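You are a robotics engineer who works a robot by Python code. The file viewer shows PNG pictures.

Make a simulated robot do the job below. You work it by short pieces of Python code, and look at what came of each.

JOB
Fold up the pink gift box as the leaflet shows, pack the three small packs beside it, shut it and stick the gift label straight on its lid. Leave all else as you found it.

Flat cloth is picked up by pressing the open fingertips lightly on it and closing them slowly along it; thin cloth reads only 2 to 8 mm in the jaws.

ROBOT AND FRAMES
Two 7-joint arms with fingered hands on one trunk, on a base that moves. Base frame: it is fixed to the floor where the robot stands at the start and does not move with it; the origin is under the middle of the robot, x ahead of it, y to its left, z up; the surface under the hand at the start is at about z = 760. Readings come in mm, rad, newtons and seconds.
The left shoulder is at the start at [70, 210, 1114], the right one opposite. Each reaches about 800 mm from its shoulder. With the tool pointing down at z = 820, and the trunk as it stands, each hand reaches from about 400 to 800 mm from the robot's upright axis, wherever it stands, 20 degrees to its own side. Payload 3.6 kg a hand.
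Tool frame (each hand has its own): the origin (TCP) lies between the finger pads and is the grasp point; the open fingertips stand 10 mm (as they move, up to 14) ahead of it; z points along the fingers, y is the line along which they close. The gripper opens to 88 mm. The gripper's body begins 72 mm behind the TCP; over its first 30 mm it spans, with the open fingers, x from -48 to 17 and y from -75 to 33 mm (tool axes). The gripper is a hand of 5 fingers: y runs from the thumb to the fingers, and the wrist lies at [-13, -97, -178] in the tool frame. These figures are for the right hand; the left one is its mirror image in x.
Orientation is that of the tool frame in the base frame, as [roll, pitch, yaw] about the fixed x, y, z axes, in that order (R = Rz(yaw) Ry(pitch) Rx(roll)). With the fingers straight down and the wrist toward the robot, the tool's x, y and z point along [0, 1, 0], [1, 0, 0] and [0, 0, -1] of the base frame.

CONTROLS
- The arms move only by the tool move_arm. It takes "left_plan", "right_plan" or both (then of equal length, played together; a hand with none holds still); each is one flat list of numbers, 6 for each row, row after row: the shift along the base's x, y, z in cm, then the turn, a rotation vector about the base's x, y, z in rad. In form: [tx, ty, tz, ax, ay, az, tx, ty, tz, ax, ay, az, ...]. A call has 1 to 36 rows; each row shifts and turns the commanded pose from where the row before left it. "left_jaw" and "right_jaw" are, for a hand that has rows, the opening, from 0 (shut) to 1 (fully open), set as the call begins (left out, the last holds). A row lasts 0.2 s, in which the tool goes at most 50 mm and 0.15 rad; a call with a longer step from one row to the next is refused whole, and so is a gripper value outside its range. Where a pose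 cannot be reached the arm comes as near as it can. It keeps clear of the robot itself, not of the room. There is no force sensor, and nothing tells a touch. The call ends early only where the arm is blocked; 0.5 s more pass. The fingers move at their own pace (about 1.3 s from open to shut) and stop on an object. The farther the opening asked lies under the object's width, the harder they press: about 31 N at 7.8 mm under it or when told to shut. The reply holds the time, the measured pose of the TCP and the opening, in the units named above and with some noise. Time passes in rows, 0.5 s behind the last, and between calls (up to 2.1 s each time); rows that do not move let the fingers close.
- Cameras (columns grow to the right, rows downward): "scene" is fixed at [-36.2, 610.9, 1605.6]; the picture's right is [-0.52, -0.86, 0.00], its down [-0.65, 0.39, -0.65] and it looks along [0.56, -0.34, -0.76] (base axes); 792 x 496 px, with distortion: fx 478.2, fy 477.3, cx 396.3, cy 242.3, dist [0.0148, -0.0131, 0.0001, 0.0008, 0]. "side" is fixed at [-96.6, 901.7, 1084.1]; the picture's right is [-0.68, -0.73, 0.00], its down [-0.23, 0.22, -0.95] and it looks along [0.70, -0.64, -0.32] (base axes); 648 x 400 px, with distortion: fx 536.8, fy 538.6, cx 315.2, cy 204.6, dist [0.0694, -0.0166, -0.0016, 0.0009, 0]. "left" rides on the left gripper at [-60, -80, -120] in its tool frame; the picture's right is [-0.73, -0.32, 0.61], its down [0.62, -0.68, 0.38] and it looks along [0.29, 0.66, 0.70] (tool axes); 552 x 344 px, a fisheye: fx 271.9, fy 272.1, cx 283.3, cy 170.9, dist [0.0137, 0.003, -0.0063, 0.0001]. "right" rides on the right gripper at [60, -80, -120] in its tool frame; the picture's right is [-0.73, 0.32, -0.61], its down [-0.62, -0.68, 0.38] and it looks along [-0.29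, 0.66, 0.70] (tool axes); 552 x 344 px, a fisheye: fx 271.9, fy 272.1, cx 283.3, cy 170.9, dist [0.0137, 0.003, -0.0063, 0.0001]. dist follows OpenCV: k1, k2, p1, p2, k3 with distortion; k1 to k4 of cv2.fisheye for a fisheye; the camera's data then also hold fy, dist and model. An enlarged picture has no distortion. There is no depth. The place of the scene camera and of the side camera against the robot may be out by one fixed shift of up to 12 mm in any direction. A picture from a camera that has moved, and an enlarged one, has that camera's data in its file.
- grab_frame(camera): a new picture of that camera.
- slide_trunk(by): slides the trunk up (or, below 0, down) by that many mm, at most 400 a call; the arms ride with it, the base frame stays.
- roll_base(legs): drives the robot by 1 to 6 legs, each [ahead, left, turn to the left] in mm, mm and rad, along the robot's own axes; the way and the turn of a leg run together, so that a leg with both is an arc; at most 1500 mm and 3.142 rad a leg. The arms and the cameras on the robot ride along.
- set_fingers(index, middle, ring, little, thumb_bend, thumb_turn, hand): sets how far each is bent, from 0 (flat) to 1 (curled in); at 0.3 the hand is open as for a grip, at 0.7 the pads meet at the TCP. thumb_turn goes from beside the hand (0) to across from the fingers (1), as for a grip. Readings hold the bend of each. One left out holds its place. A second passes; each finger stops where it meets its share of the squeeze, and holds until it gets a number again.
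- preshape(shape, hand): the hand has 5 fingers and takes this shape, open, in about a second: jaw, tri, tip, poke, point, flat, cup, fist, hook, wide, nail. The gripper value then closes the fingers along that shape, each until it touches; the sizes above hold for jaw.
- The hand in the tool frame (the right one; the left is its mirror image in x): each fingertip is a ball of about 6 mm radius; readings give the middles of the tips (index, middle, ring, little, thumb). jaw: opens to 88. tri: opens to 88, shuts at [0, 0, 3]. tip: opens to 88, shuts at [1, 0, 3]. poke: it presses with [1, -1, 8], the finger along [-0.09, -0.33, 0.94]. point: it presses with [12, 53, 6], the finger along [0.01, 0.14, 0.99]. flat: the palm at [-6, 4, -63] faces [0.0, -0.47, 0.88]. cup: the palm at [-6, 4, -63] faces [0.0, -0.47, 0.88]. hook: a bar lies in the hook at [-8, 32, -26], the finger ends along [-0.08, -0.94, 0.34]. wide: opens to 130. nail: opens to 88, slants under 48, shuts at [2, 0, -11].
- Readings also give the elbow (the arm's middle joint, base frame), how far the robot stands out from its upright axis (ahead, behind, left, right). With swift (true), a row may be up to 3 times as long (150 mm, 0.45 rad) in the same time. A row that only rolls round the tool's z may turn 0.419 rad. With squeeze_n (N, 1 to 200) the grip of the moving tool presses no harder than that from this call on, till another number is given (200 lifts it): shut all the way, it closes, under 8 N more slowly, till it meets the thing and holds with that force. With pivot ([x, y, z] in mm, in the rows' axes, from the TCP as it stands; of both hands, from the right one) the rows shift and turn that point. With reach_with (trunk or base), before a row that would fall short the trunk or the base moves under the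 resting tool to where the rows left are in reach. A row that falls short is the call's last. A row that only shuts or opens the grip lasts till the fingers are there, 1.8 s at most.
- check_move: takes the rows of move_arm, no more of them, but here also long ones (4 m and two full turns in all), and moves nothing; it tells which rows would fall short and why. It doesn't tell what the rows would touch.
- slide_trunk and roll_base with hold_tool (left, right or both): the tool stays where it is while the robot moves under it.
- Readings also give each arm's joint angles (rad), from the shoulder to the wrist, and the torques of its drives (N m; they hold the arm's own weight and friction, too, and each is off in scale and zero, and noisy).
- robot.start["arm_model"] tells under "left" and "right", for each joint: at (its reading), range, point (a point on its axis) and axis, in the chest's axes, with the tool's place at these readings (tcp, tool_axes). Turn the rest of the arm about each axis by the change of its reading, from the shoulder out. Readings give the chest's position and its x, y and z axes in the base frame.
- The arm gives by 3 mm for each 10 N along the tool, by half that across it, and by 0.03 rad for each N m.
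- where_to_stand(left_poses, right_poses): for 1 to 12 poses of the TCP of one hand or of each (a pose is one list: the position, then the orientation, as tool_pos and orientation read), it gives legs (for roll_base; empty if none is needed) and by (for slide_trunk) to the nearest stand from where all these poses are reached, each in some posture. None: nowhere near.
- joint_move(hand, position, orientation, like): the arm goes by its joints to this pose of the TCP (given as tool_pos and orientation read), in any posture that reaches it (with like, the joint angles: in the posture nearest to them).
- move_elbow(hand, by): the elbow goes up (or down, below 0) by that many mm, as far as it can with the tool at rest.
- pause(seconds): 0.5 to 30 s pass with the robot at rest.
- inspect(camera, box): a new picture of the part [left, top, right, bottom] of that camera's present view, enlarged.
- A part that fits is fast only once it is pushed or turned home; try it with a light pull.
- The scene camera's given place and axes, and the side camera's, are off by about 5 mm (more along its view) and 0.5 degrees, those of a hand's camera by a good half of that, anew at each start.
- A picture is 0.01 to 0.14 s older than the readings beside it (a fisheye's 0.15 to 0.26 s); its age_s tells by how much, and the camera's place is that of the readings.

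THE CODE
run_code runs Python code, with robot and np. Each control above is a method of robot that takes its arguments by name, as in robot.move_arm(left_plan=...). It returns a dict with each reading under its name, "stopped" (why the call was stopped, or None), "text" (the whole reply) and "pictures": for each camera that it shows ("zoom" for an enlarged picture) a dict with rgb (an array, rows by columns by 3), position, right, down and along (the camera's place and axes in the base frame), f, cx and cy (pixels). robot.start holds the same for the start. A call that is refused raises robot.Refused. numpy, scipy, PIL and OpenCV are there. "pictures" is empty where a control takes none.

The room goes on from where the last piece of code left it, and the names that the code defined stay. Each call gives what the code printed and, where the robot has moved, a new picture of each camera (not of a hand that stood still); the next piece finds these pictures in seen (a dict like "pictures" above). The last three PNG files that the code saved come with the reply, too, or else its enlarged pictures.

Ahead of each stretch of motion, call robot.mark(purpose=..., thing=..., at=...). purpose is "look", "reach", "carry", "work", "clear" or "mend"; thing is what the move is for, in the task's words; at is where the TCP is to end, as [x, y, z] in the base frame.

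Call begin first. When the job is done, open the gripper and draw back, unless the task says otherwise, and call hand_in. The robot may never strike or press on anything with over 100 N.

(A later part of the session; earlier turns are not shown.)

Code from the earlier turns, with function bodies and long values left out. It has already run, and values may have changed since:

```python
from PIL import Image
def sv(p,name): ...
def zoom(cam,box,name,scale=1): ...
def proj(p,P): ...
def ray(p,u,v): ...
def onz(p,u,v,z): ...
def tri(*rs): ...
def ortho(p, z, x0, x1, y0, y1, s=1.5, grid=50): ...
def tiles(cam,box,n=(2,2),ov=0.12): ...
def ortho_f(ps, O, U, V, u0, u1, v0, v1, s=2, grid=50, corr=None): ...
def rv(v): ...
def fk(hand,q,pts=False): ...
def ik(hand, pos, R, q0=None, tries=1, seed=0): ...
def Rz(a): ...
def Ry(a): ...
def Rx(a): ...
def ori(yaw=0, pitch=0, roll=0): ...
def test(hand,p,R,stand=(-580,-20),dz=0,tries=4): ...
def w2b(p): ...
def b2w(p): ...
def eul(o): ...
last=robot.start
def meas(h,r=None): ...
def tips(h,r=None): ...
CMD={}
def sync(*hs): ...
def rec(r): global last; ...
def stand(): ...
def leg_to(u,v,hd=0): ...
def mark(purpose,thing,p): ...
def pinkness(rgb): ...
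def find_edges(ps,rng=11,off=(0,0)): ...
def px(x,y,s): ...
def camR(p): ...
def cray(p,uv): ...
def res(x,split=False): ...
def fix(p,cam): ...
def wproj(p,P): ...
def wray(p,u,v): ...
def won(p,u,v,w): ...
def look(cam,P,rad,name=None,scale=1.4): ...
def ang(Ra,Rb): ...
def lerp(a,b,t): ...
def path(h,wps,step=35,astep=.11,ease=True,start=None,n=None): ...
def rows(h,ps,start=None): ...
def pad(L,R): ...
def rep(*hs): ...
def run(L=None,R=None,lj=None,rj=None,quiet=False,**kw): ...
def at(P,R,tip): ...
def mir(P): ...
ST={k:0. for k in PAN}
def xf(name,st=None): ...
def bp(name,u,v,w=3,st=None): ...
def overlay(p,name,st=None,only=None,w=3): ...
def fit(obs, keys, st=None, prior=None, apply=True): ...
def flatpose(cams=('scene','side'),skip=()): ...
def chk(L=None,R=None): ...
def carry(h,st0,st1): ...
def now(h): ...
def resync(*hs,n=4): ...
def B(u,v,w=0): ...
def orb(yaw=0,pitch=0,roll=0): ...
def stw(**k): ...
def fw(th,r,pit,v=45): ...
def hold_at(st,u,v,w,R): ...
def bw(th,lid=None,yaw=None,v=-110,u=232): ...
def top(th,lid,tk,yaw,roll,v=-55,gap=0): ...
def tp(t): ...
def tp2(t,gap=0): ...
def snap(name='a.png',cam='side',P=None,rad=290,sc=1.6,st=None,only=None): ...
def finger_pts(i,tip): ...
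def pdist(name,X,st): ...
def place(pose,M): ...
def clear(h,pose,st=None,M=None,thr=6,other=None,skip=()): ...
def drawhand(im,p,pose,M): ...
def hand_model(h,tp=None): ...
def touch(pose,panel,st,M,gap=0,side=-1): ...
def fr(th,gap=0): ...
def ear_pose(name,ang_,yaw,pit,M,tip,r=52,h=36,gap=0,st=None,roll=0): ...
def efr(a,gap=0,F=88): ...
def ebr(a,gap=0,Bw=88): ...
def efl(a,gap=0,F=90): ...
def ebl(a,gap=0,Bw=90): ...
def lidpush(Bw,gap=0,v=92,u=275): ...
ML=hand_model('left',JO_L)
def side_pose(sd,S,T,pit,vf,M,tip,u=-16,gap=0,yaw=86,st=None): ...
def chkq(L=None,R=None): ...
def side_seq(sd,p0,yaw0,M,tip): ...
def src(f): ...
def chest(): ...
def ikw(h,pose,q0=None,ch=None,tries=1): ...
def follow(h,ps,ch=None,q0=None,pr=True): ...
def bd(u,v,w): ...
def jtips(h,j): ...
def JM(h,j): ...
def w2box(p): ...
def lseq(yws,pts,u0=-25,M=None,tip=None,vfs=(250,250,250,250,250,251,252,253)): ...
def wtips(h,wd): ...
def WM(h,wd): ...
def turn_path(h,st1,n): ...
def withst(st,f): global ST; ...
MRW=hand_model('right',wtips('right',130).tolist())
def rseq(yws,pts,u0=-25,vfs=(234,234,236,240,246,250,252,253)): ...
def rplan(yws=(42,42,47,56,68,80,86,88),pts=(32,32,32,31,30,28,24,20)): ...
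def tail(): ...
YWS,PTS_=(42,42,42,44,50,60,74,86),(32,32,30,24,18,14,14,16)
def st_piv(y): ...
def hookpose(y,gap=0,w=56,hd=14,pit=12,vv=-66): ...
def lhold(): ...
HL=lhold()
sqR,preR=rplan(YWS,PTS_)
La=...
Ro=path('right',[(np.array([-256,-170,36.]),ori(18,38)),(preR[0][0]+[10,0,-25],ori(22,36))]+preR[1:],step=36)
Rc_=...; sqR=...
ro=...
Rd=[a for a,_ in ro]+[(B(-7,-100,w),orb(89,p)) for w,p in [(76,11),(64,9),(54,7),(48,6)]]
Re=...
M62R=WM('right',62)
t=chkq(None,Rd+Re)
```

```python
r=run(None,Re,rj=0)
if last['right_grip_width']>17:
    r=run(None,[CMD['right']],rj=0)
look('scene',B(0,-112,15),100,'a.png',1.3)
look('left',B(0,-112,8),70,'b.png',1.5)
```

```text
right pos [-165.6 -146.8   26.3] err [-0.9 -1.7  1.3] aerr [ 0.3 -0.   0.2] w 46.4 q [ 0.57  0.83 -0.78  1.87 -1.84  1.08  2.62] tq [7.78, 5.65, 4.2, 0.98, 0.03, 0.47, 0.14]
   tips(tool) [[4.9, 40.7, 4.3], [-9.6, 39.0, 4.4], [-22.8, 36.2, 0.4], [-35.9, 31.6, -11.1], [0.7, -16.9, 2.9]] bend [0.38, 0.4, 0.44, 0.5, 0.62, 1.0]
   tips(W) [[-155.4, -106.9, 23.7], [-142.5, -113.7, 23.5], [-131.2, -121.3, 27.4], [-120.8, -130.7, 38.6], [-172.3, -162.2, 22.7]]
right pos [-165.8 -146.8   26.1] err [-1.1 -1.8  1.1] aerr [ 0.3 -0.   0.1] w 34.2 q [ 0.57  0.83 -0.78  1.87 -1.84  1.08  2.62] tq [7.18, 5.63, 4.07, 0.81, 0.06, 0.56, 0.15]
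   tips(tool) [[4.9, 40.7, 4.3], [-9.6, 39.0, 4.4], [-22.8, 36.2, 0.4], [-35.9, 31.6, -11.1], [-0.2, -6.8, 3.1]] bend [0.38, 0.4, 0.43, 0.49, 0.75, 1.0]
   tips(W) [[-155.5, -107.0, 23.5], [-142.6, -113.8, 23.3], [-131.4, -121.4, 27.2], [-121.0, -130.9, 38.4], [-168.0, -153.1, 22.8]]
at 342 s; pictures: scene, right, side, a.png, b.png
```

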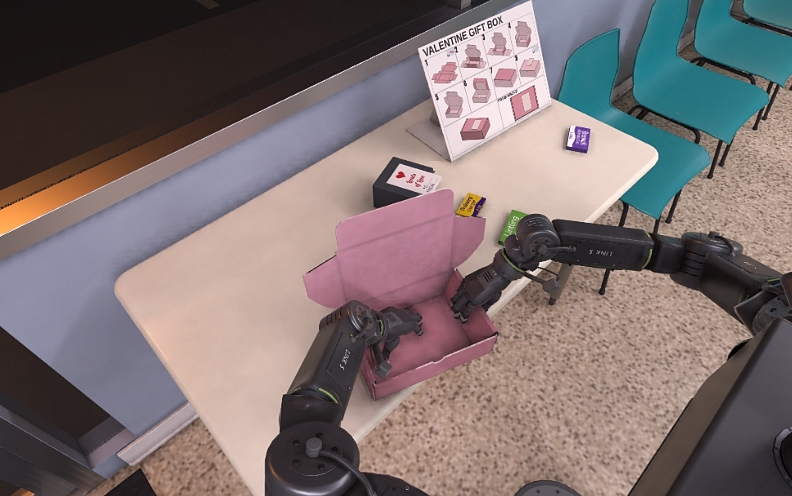

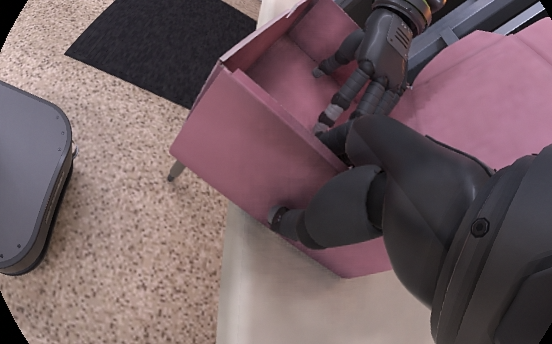

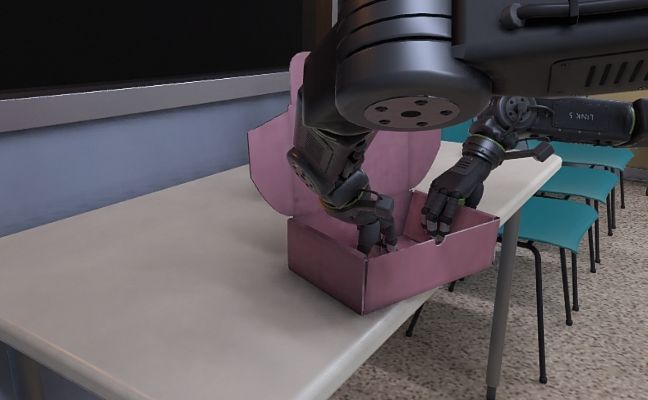

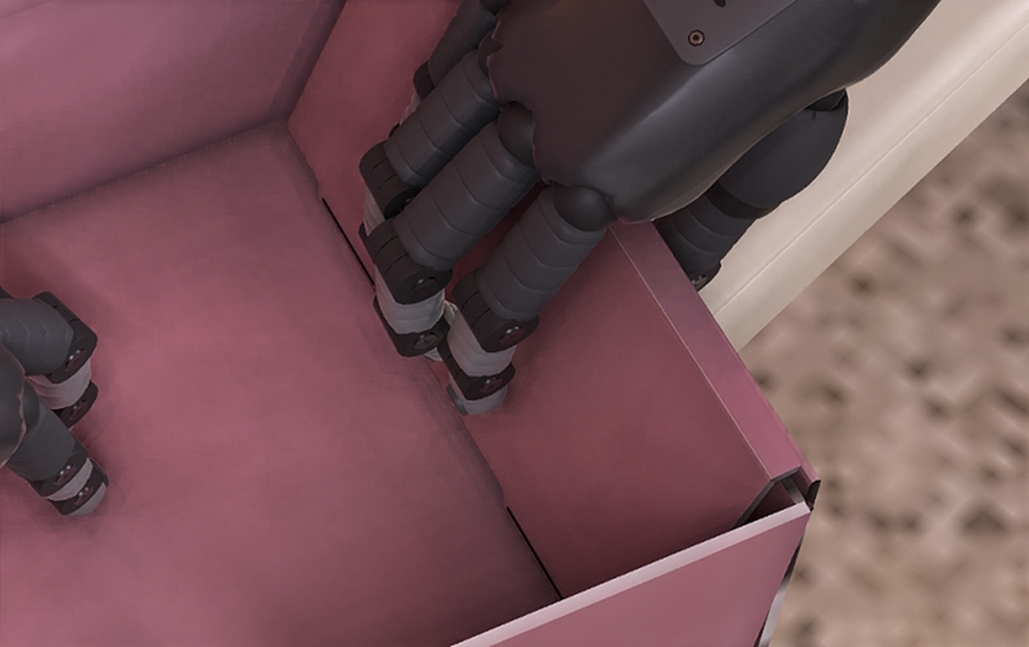

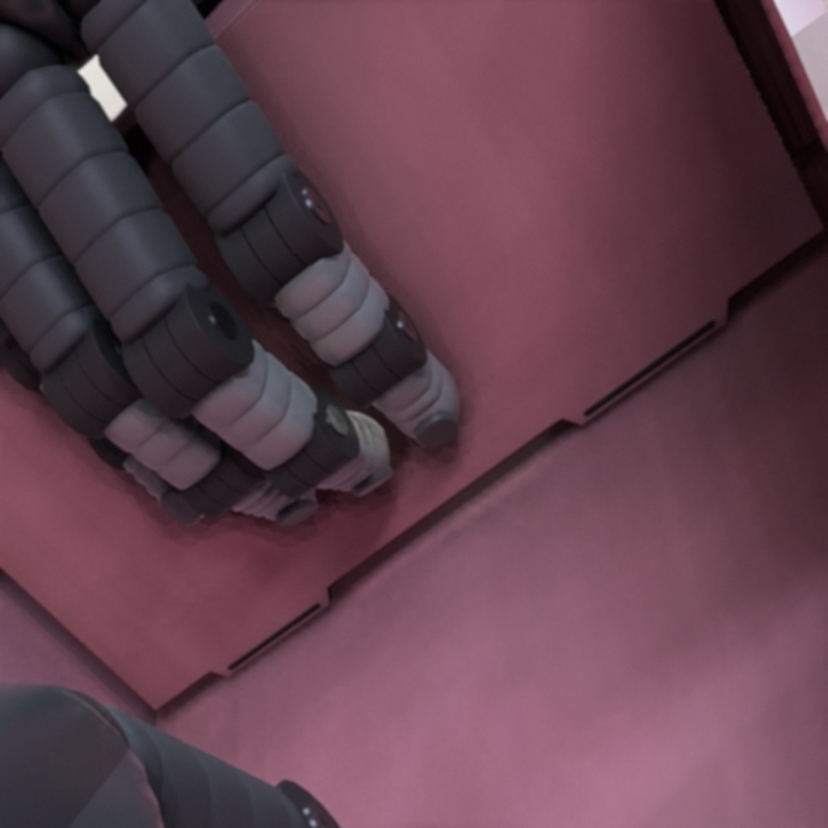

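```python
r=run(None,[CMD['right']],rj=0)
if last['right_grip_width']>17:
    r=run(None,[CMD['right']],rj=0)
look('scene',B(0,-112,15),100,'a.png',1.3)
look('left',B(0,-112,8),70,'b.png',1.5)
```

```text
right pos [-166.1 -147.    25.8] err [-1.4 -1.9  0.8] aerr [0.2 0.2 0.5] w 28.3 q [ 0.58  0.83 -0.78  1.86 -1.83  1.08  2.61] tq [8.54, 4.7, 4.6, 0.93, 0.18, 0.23, 0.25]
   tips(tool) [[5.0, 32.5, 3.7], [-10.4, 34.2, 2.8], [-22.5, 32.9, 0.7], [-34.4, 33.3, -10.1], [1.2, 1.9, 0.0]] bend [0.45, 0.45, 0.46, 0.46, 0.79, 1.0]
   tips(W) [[-159.2, -114.7, 23.3], [-144.2, -118.6, 24.2], [-133.4, -124.2, 26.2], [-122.2, -128.5, 37.0], [-166.6, -144.8, 25.9]]
right pos [-166.1 -147.    25.8] err [-1.4 -1.9  0.8] aerr [0.2 0.2 0.5] w 28.1 q [ 0.58  0.83 -0.78  1.86 -1.83  1.08  2.61] tq [8.21, 4.91, 4.58, 1.08, 0.19, 0.12, 0.29]
   tips(tool) [[5.0, 32.5, 3.7], [-10.4, 34.2, 2.8], [-22.5, 32.9, 0.7], [-34.4, 33.3, -10.1], [1.2, 1.9, 0.0]] bend [0.45, 0.45, 0.46, 0.46, 0.79, 1.0]
   tips(W) [[-159.2, -114.7, 23.3], [-144.2, -118.6, 24.2], [-133.4, -124.2, 26.2], [-122.2, -128.5, 37.0], [-166.6, -144.8, 25.9]]
at 342 s; pictures: scene, side, a.png, b.png
```

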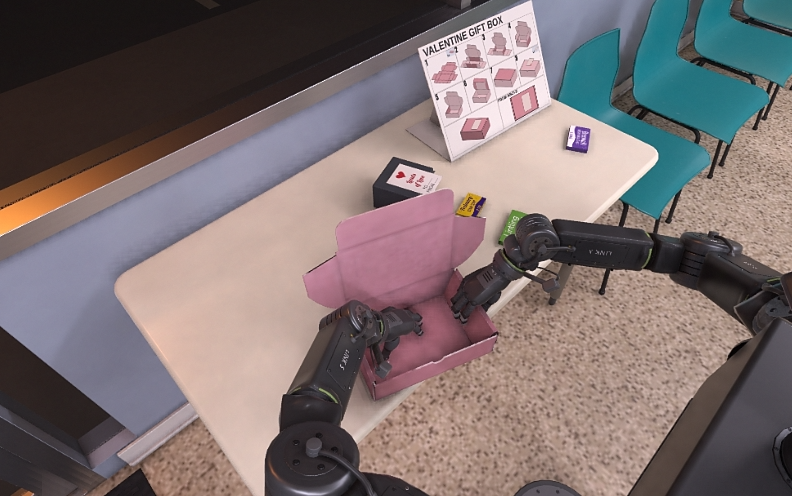

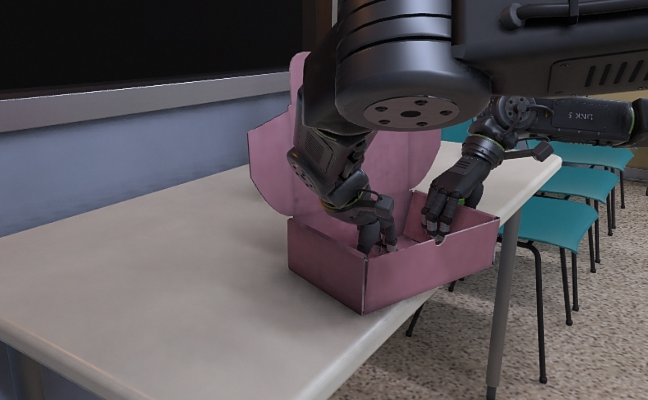

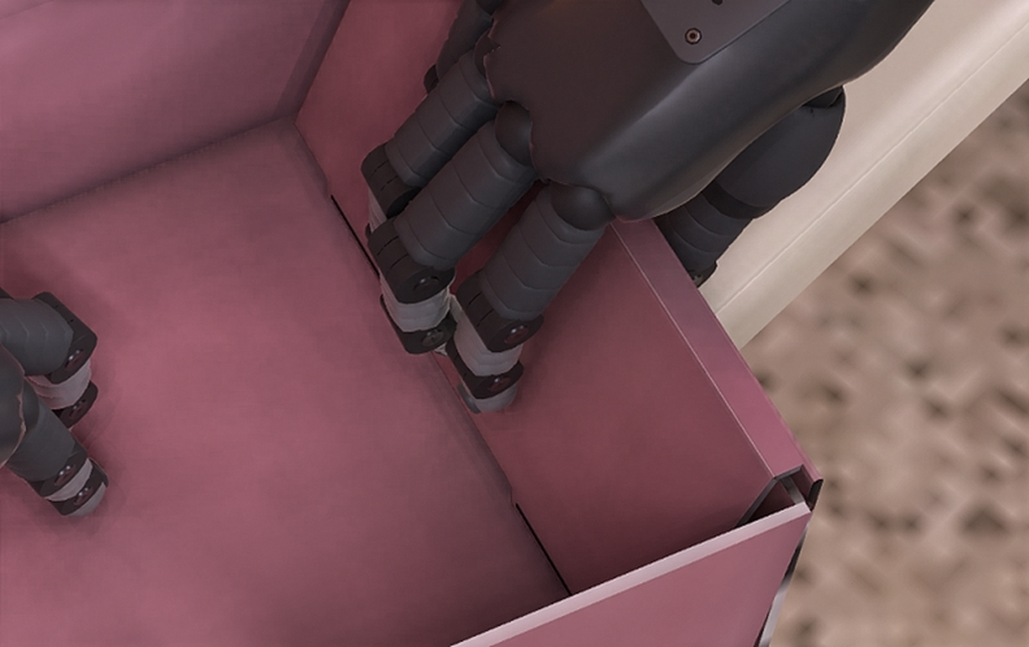

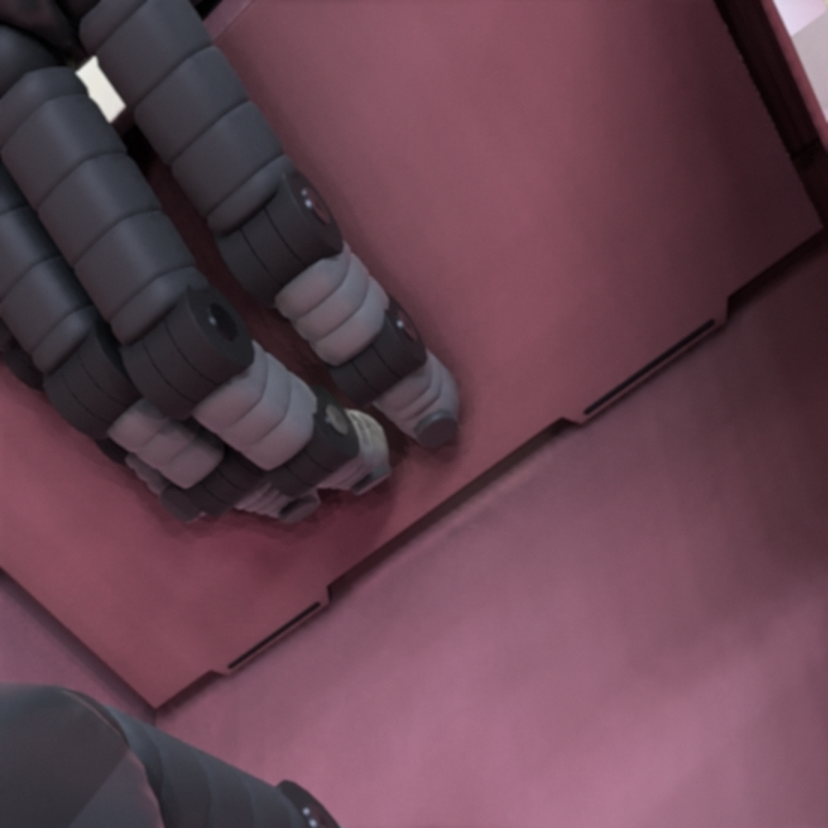

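```python
Rf=[(B(-7,-v,25),orb(89,2)) for v in [129,130,131,132,132,132,132,132]]
r=run(None,Rf,rj=0)
look('scene',B(0,-112,15),100,'a.png',1.3)
look('left',B(0,-112,8),70,'b.png',1.5)
```

```text
right pos [-166.1 -148.9   24.7] err [ 0.  -0.1 -0.3] aerr [ 0.1 -0.2  0.5] w 25.9 q [ 0.57  0.84 -0.78  1.87 -1.83  1.08  2.6 ] tq [8.06, 6.73, 4.58, 0.03, -0.24, 0.59, 0.33]
   tips(tool) [[3.6, 32.1, 3.5], [-8.9, 32.8, 2.9], [-23.6, 32.0, -0.4], [-36.2, 34.1, -9.9], [2.4, 4.0, 0.3]] bend [0.46, 0.46, 0.47, 0.46, 0.78, 1.0]
   tips(W) [[-158.0, -117.5, 22.4], [-146.1, -121.4, 23.1], [-132.6, -127.4, 26.4], [-120.3, -130.3, 36.0], [-166.9, -144.3, 24.6]]
at 344 s; pictures: scene, side, a.png, b.png
```

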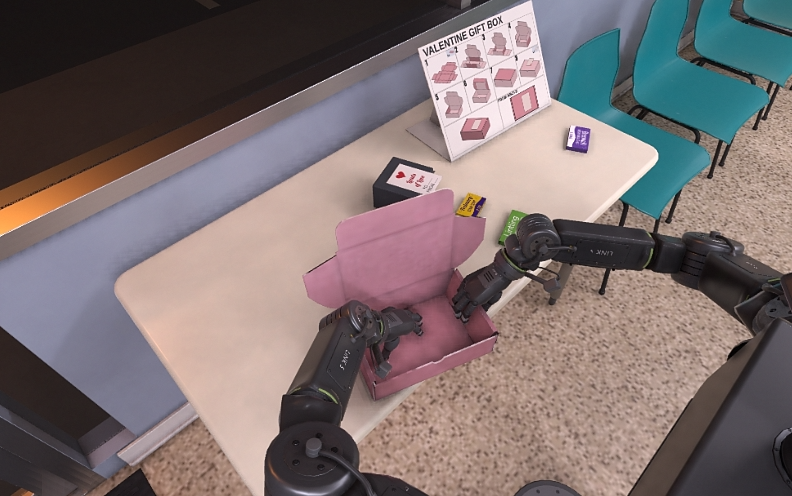

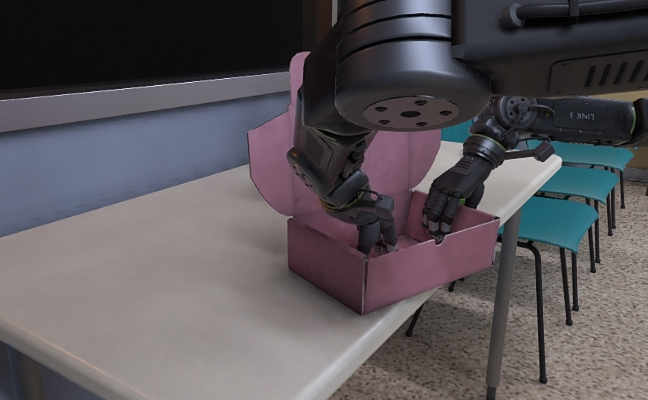

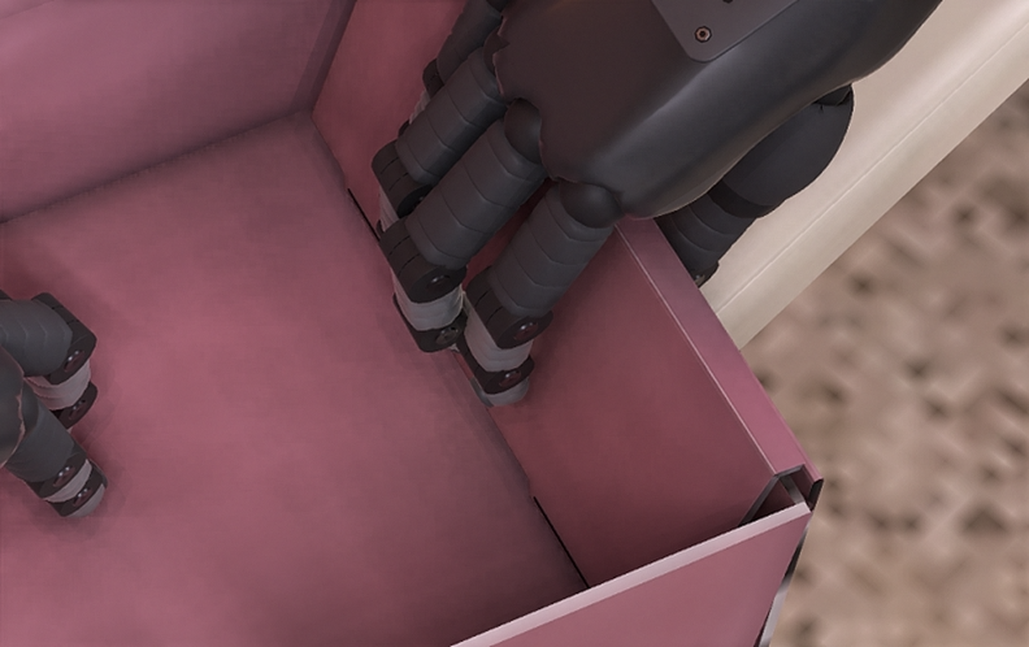

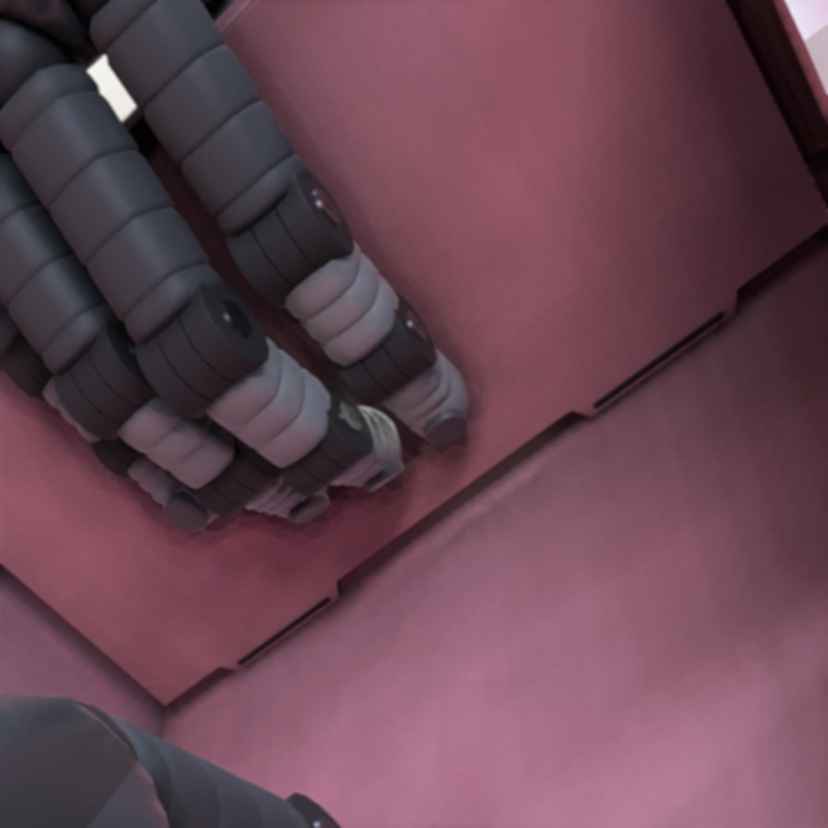

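```python
Rf=[(B(-7,-v,24),orb(89,2)) for v in [134,136,138,139.5,140,140,140,140]]
r=run(None,Rf,rj=0);rep('left')
look('scene',B(0,-112,15),100,'a.png',1.3)
look('left',B(0,-112,8),70,'b.png',1.5)
```

```text
right pos [-168.9 -154.5   26.8] err [-0.1  1.8  2.8] aerr [-0.6 -0.1  1.1] w 15.2 q [ 0.57  0.85 -0.78  1.87 -1.82  1.09  2.59] tq [6.68, 8.46, 4.16, -1.7, -0.68, 0.92, 0.52]
   tips(tool) [[5.6, 29.4, 3.0], [-8.9, 28.6, 3.3], [-22.3, 28.7, -0.3], [-35.3, 36.4, -9.7], [1.6, 5.6, 0.3]] bend [0.49, 0.49, 0.5, 0.44, 0.7, 1.0]
   tips(W) [[-164.0, -124.9, 24.6], [-150.6, -130.7, 24.3], [-138.1, -135.3, 28.0], [-123.3, -132.8, 37.6], [-168.5, -148.7, 26.7]]
left pos [-104.6    6.8   10.6] err [ 1.4 -3.4  5. ] aerr [-0.3 -0.4 -0.1] w 86.1 q [ 1.49  0.37 -2.02  1.28 -0.81  0.67  1.97] tq [8.03, 2.42, -0.73, -1.14, -1.08, 0.55, -0.09]
   tips(tool) [[-5.8, 48.7, 3.3], [9.0, 54.0, 2.1], [23.4, 51.2, -0.9], [36.0, 48.0, -16.5], [1.1, -47.6, 2.1]] bend [0.31, 0.27, 0.3, 0.3, 0.05, 0.98]
   tips(W) [[-112.5, -41.7, 8.4], [-98.0, -47.6, 9.8], [-83.5, -45.3, 12.9], [-70.9, -42.3, 28.5], [-101.5, 54.3, 7.5]]
at 346 s; pictures: scene, right, side, a.png, b.png
```

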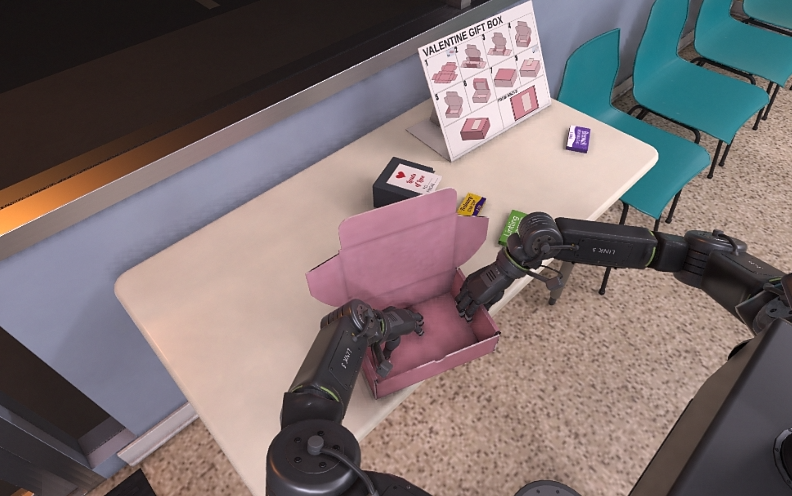

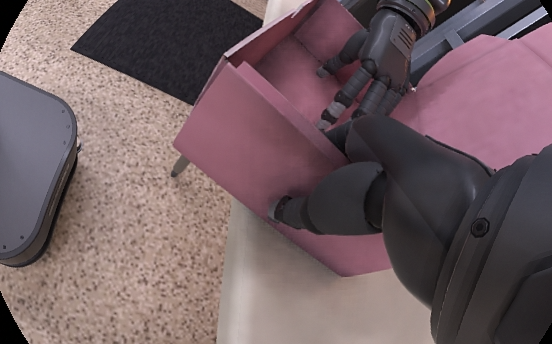

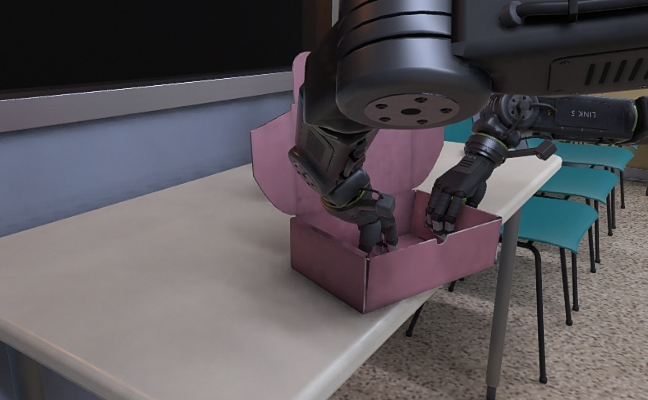

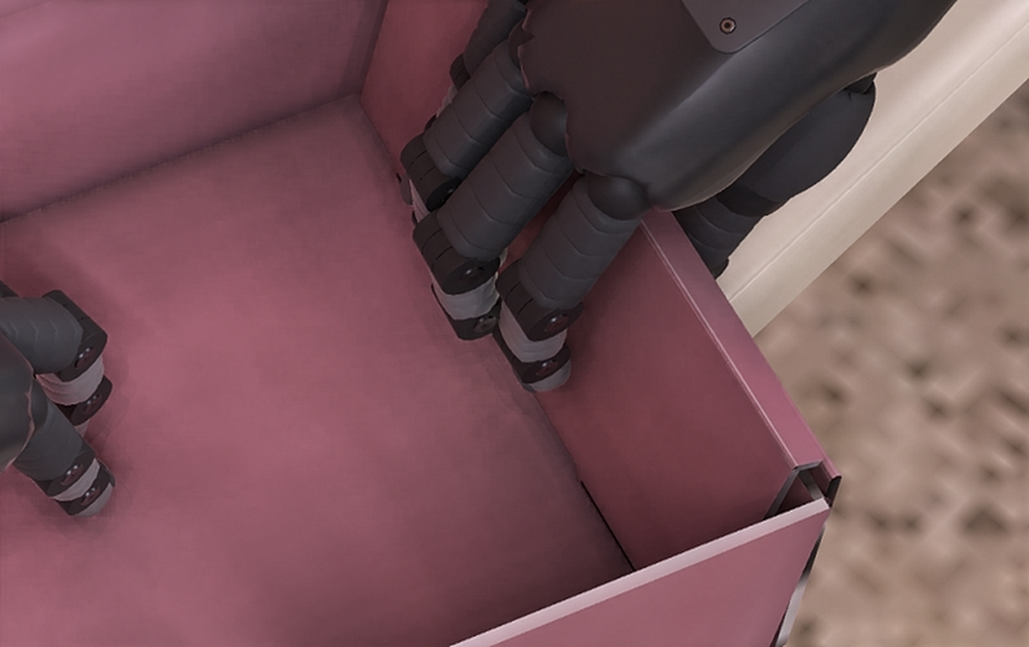

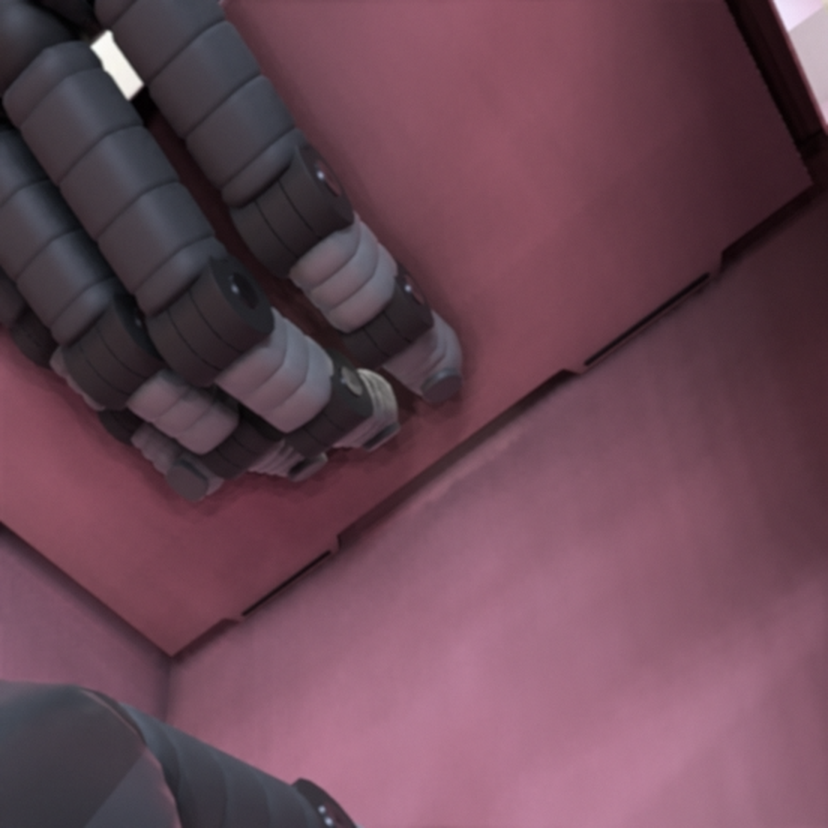

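```python
r=rec(robot.pause(seconds=2));rep('right')
p1=look('scene',B(0,-112,15),100,'a.png',1.3)
p2=look('left',B(0,-116,8),70,'b.png',1.5)
```

```text
right pos [-170.  -155.3   25. ] err [-1.2  1.   1. ] aerr [-0.6 -0.1  1. ] w 10.4 q [ 0.57  0.86 -0.77  1.87 -1.83  1.09  2.6 ] tq [7.08, 7.26, 5.01, -0.62, -0.26, -0.01, 0.44]
   tips(tool) [[5.3, 23.4, 2.5], [-9.3, 24.1, 3.6], [-23.3, 23.4, 0.7], [-35.6, 33.1, -10.2], [0.9, 7.2, 0.1]] bend [0.54, 0.54, 0.54, 0.48, 0.32, 1.0]
   tips(W) [[-166.8, -131.5, 23.1], [-152.9, -135.9, 22.1], [-140.0, -141.5, 25.0], [-125.3, -136.9, 36.2], [-168.3, -148.2, 25.1]]
at 348 s; pictures: scene, right, side, a.png, b.png
```

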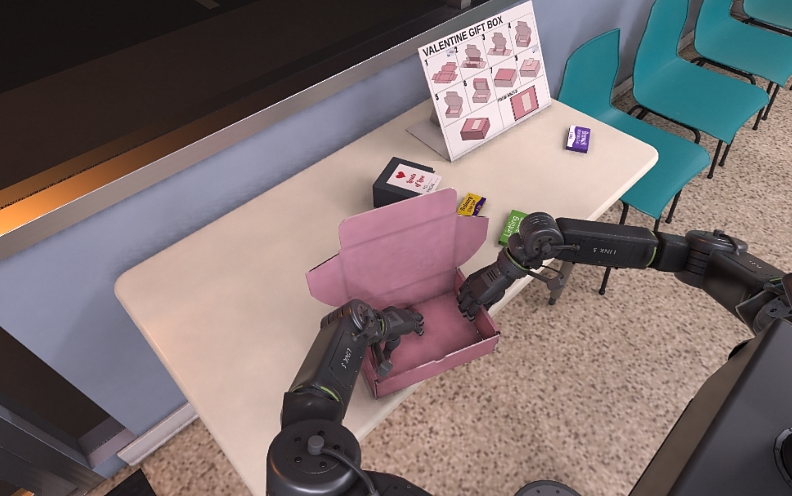

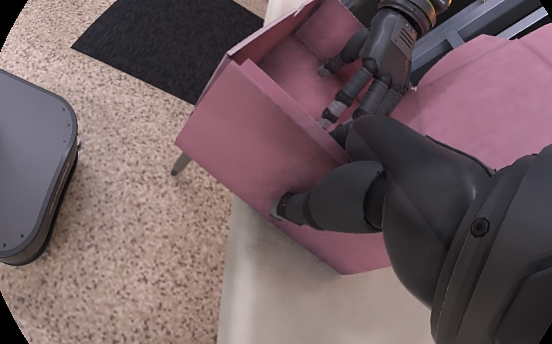

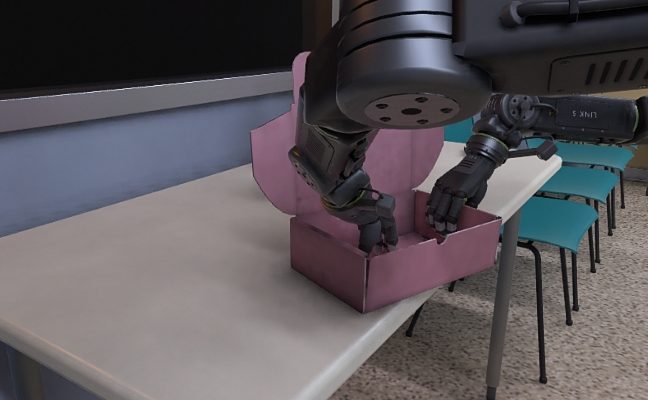

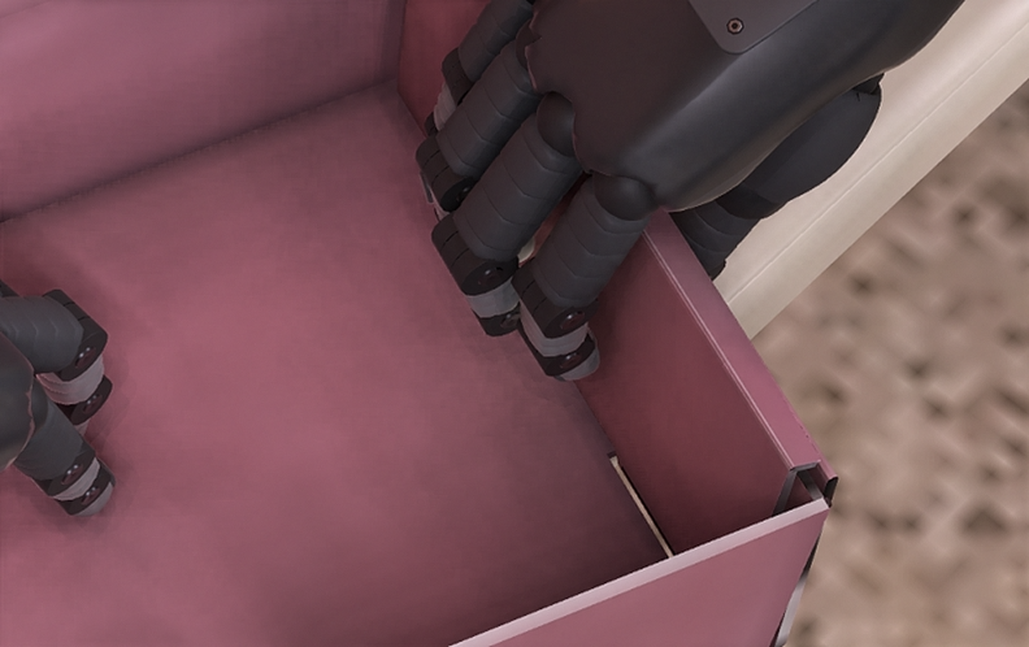

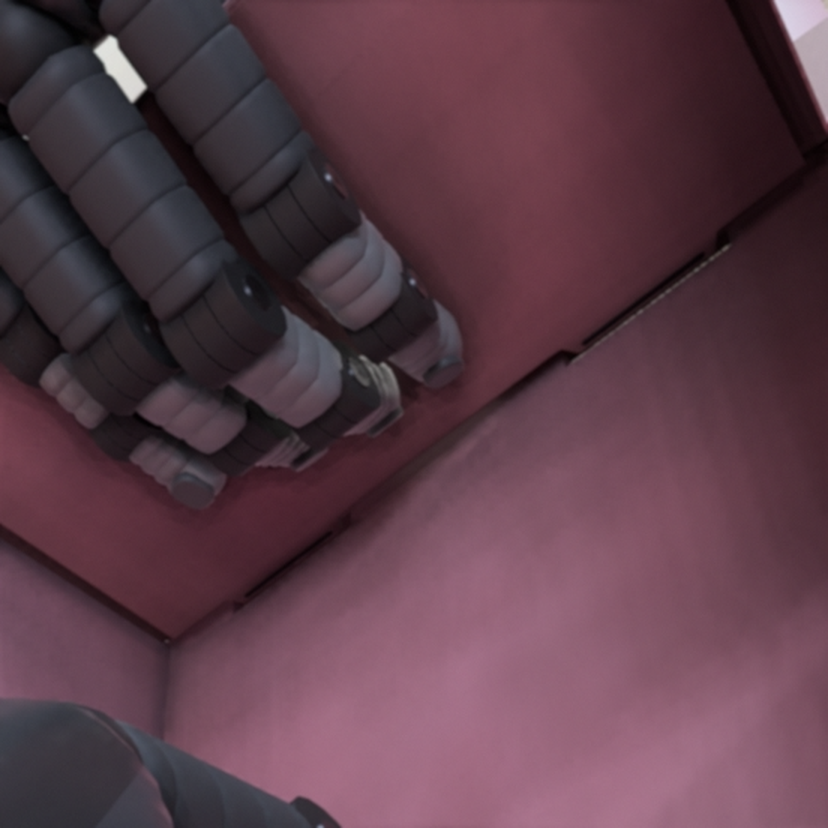

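```python
ST.update(SR=90,PR=90,IR=90,eFR=90,eBR=90)
ps_=snap('a.png','scene',P=B(10,-20,90),rad=300,sc=1.6)
pd_=snap('b.png','side',P=B(0,0,110),rad=260,sc=1.6)
zl=robot.inspect(camera='scene',box=[415,0,565,160])
Image.fromarray(zl['pictures']['zoom']['rgb']).save('c.png')
```

```text
at 348 s; pictures: a.png, b.png, c.png
```

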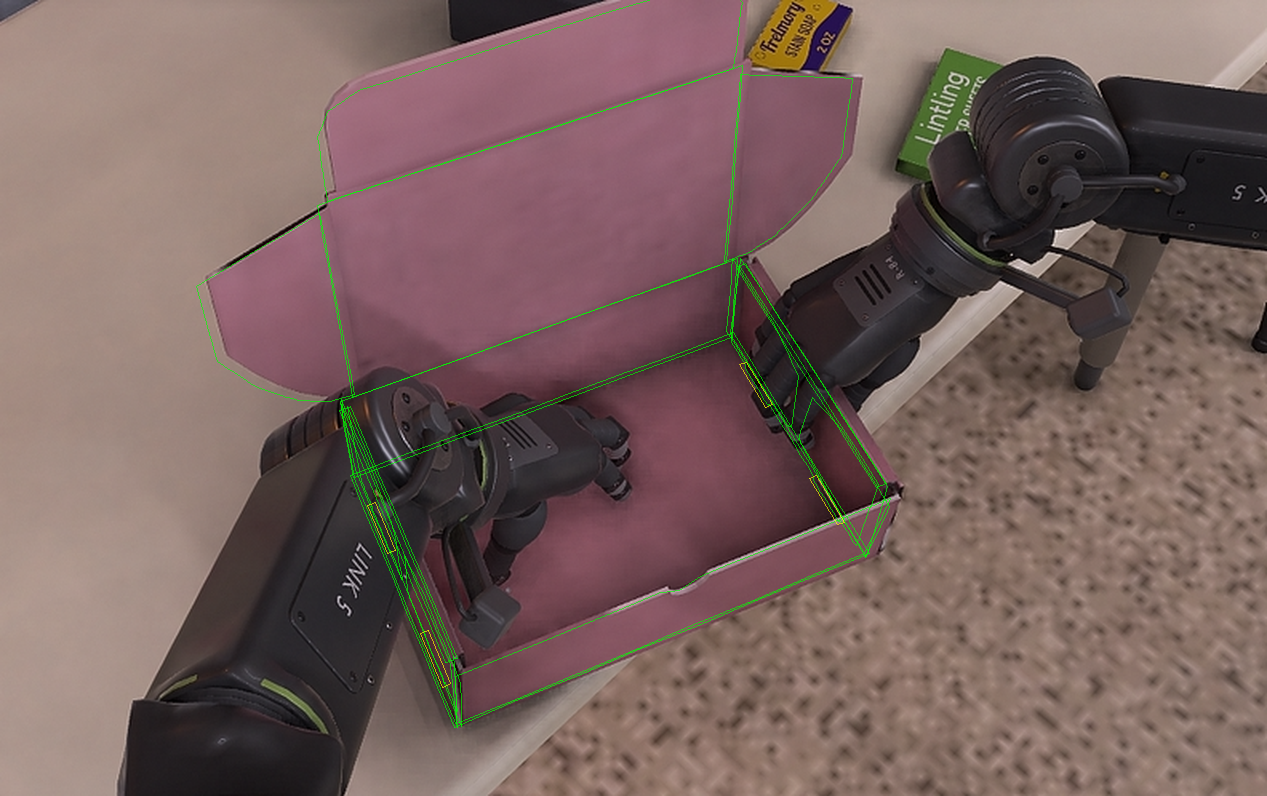

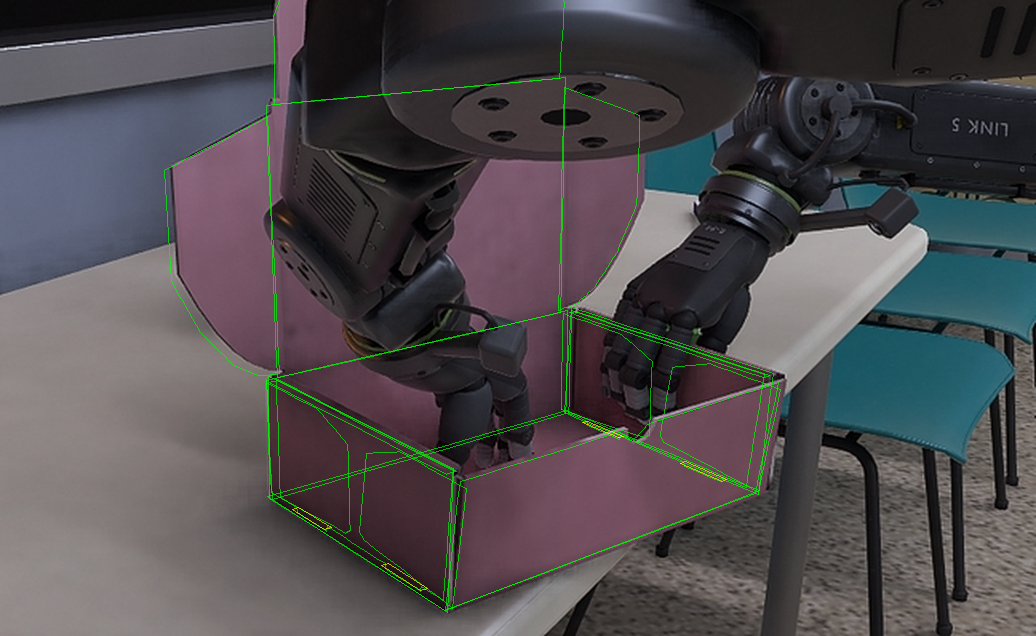

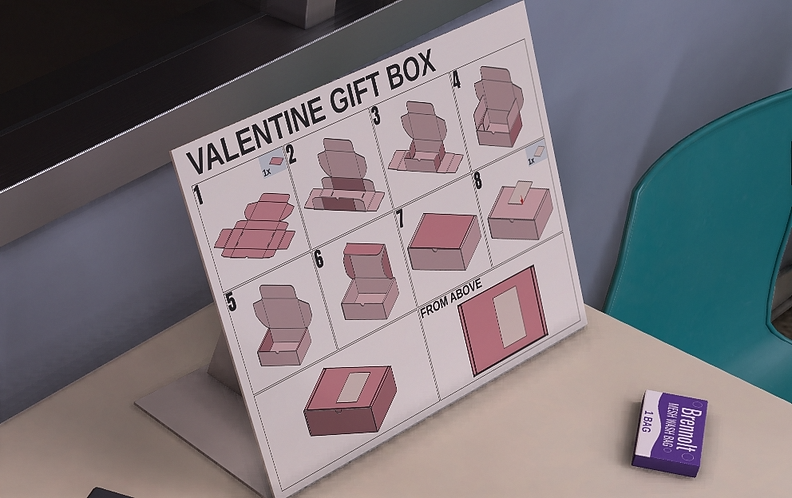

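```python
fit([(ps_,(862,75),'wR',(277,-176,1.5)),(ps_,(207,277),'wL',(277,176,1.5)),(ps_,(459,725),'base',(-80,123,0.5)),(ps_,(670,589),'F',(-151,11,1.5)),(ps_,(708,571),'F',(-151,-11,1.5)),(pd_,(448,609),'base',(-80,123,0.5))],['u','v','yaw','F'])
ST0=dict(ST);TG=dict(u=-80,v=-22,yaw=1);ST1={**ST,**TG}
n=9;fr_=np.r_[0,(1-np.cos(np.linspace(0,np.pi,n+1)[1:]))/2]
sts=[{**ST0,**{k:ST0[k]+(TG[k]-ST0[k])*f for k in TG}} for f in fr_]
Rt=[carry('right',ST0,s) for s in sts]
v0=w2box(CMD['left'][0])[1]
Lt=[withst(s,lambda:(B(-6,v0+(14-v0)*f,19),orb(-72-0*f,1))) for s,f in zip(sts,fr_)]
HL=withst(ST1,lambda:(B(-6,14,5),orb(-72,1)))
Lt+=[(HL[0]+[0,0,6],HL[1]),HL]
t=chkq(Lt,Rt);print(t)
if 'every' in t:
    mark('carry','pink gift box',Rt[-1][0])
    r=run(Lt,Rt)
    ST.update(TG)
    ps_=snap('a.png','scene',P=B(10,-20,90),rad=300,sc=1.6)
    pd_=snap('b.png','side',P=B(0,0,110),rad=260,sc=1.6)
```

```text
{'u': -114.8, 'v': -32.8, 'yaw': -20.8, 'F': 85.7} res [0.6 0.2 0.3 0.7 0.6 1.3]
every row is in reach
left pos [-84.4  -9.9  10.7] err [ 1.8 -1.8  5.7] aerr [-0.8 -0.3 -0.4] w 85.6 q [ 1.6   0.29 -2.23  1.35 -0.84  0.33  2.43] tq [7.87, -0.06, 0.79, -0.44, -0.34, 0.42, -0.08]
   tips(tool) [[-5.5, 47.1, 2.6], [9.2, 50.5, 3.4], [23.4, 51.2, -0.9], [36.0, 48.0, -16.5], [0.6, -50.8, 0.8]] bend [0.31, 0.3, 0.3, 0.3, 0.26, 0.97]
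   tips(W) [[-74.6, -56.4, 9.7], [-59.6, -54.9, 9.0], [-45.9, -50.9, 13.3], [-35.2, -43.4, 28.8], [-100.0, 38.4, 8.3]]
right pos [ -85.4 -158.3   24.9] err [-1.  -1.5  0.9] aerr [-0.   0.2 -0.3] w 11.4 q [ 0.94  0.64 -1.    1.26 -1.47  1.27  1.96] tq [12.59, 1.59, 4.65, 1.28, 0.56, 0.14, -0.09]
   tips(tool) [[5.0, 24.3, 3.7], [-8.8, 23.4, 2.6], [-23.0, 20.3, -1.2], [-36.4, 31.1, -8.0], [2.6, 8.4, 0.7]] bend [0.53, 0.55, 0.58, 0.49, 0.7, 1.0]
   tips(W) [[-90.4, -133.9, 22.1], [-76.6, -134.8, 23.1], [-62.4, -138.0, 26.7], [-49.0, -127.4, 33.9], [-88.0, -149.9, 24.5]]
at 351 s; pictures: scene, right, left, side, a.png, b.png
```

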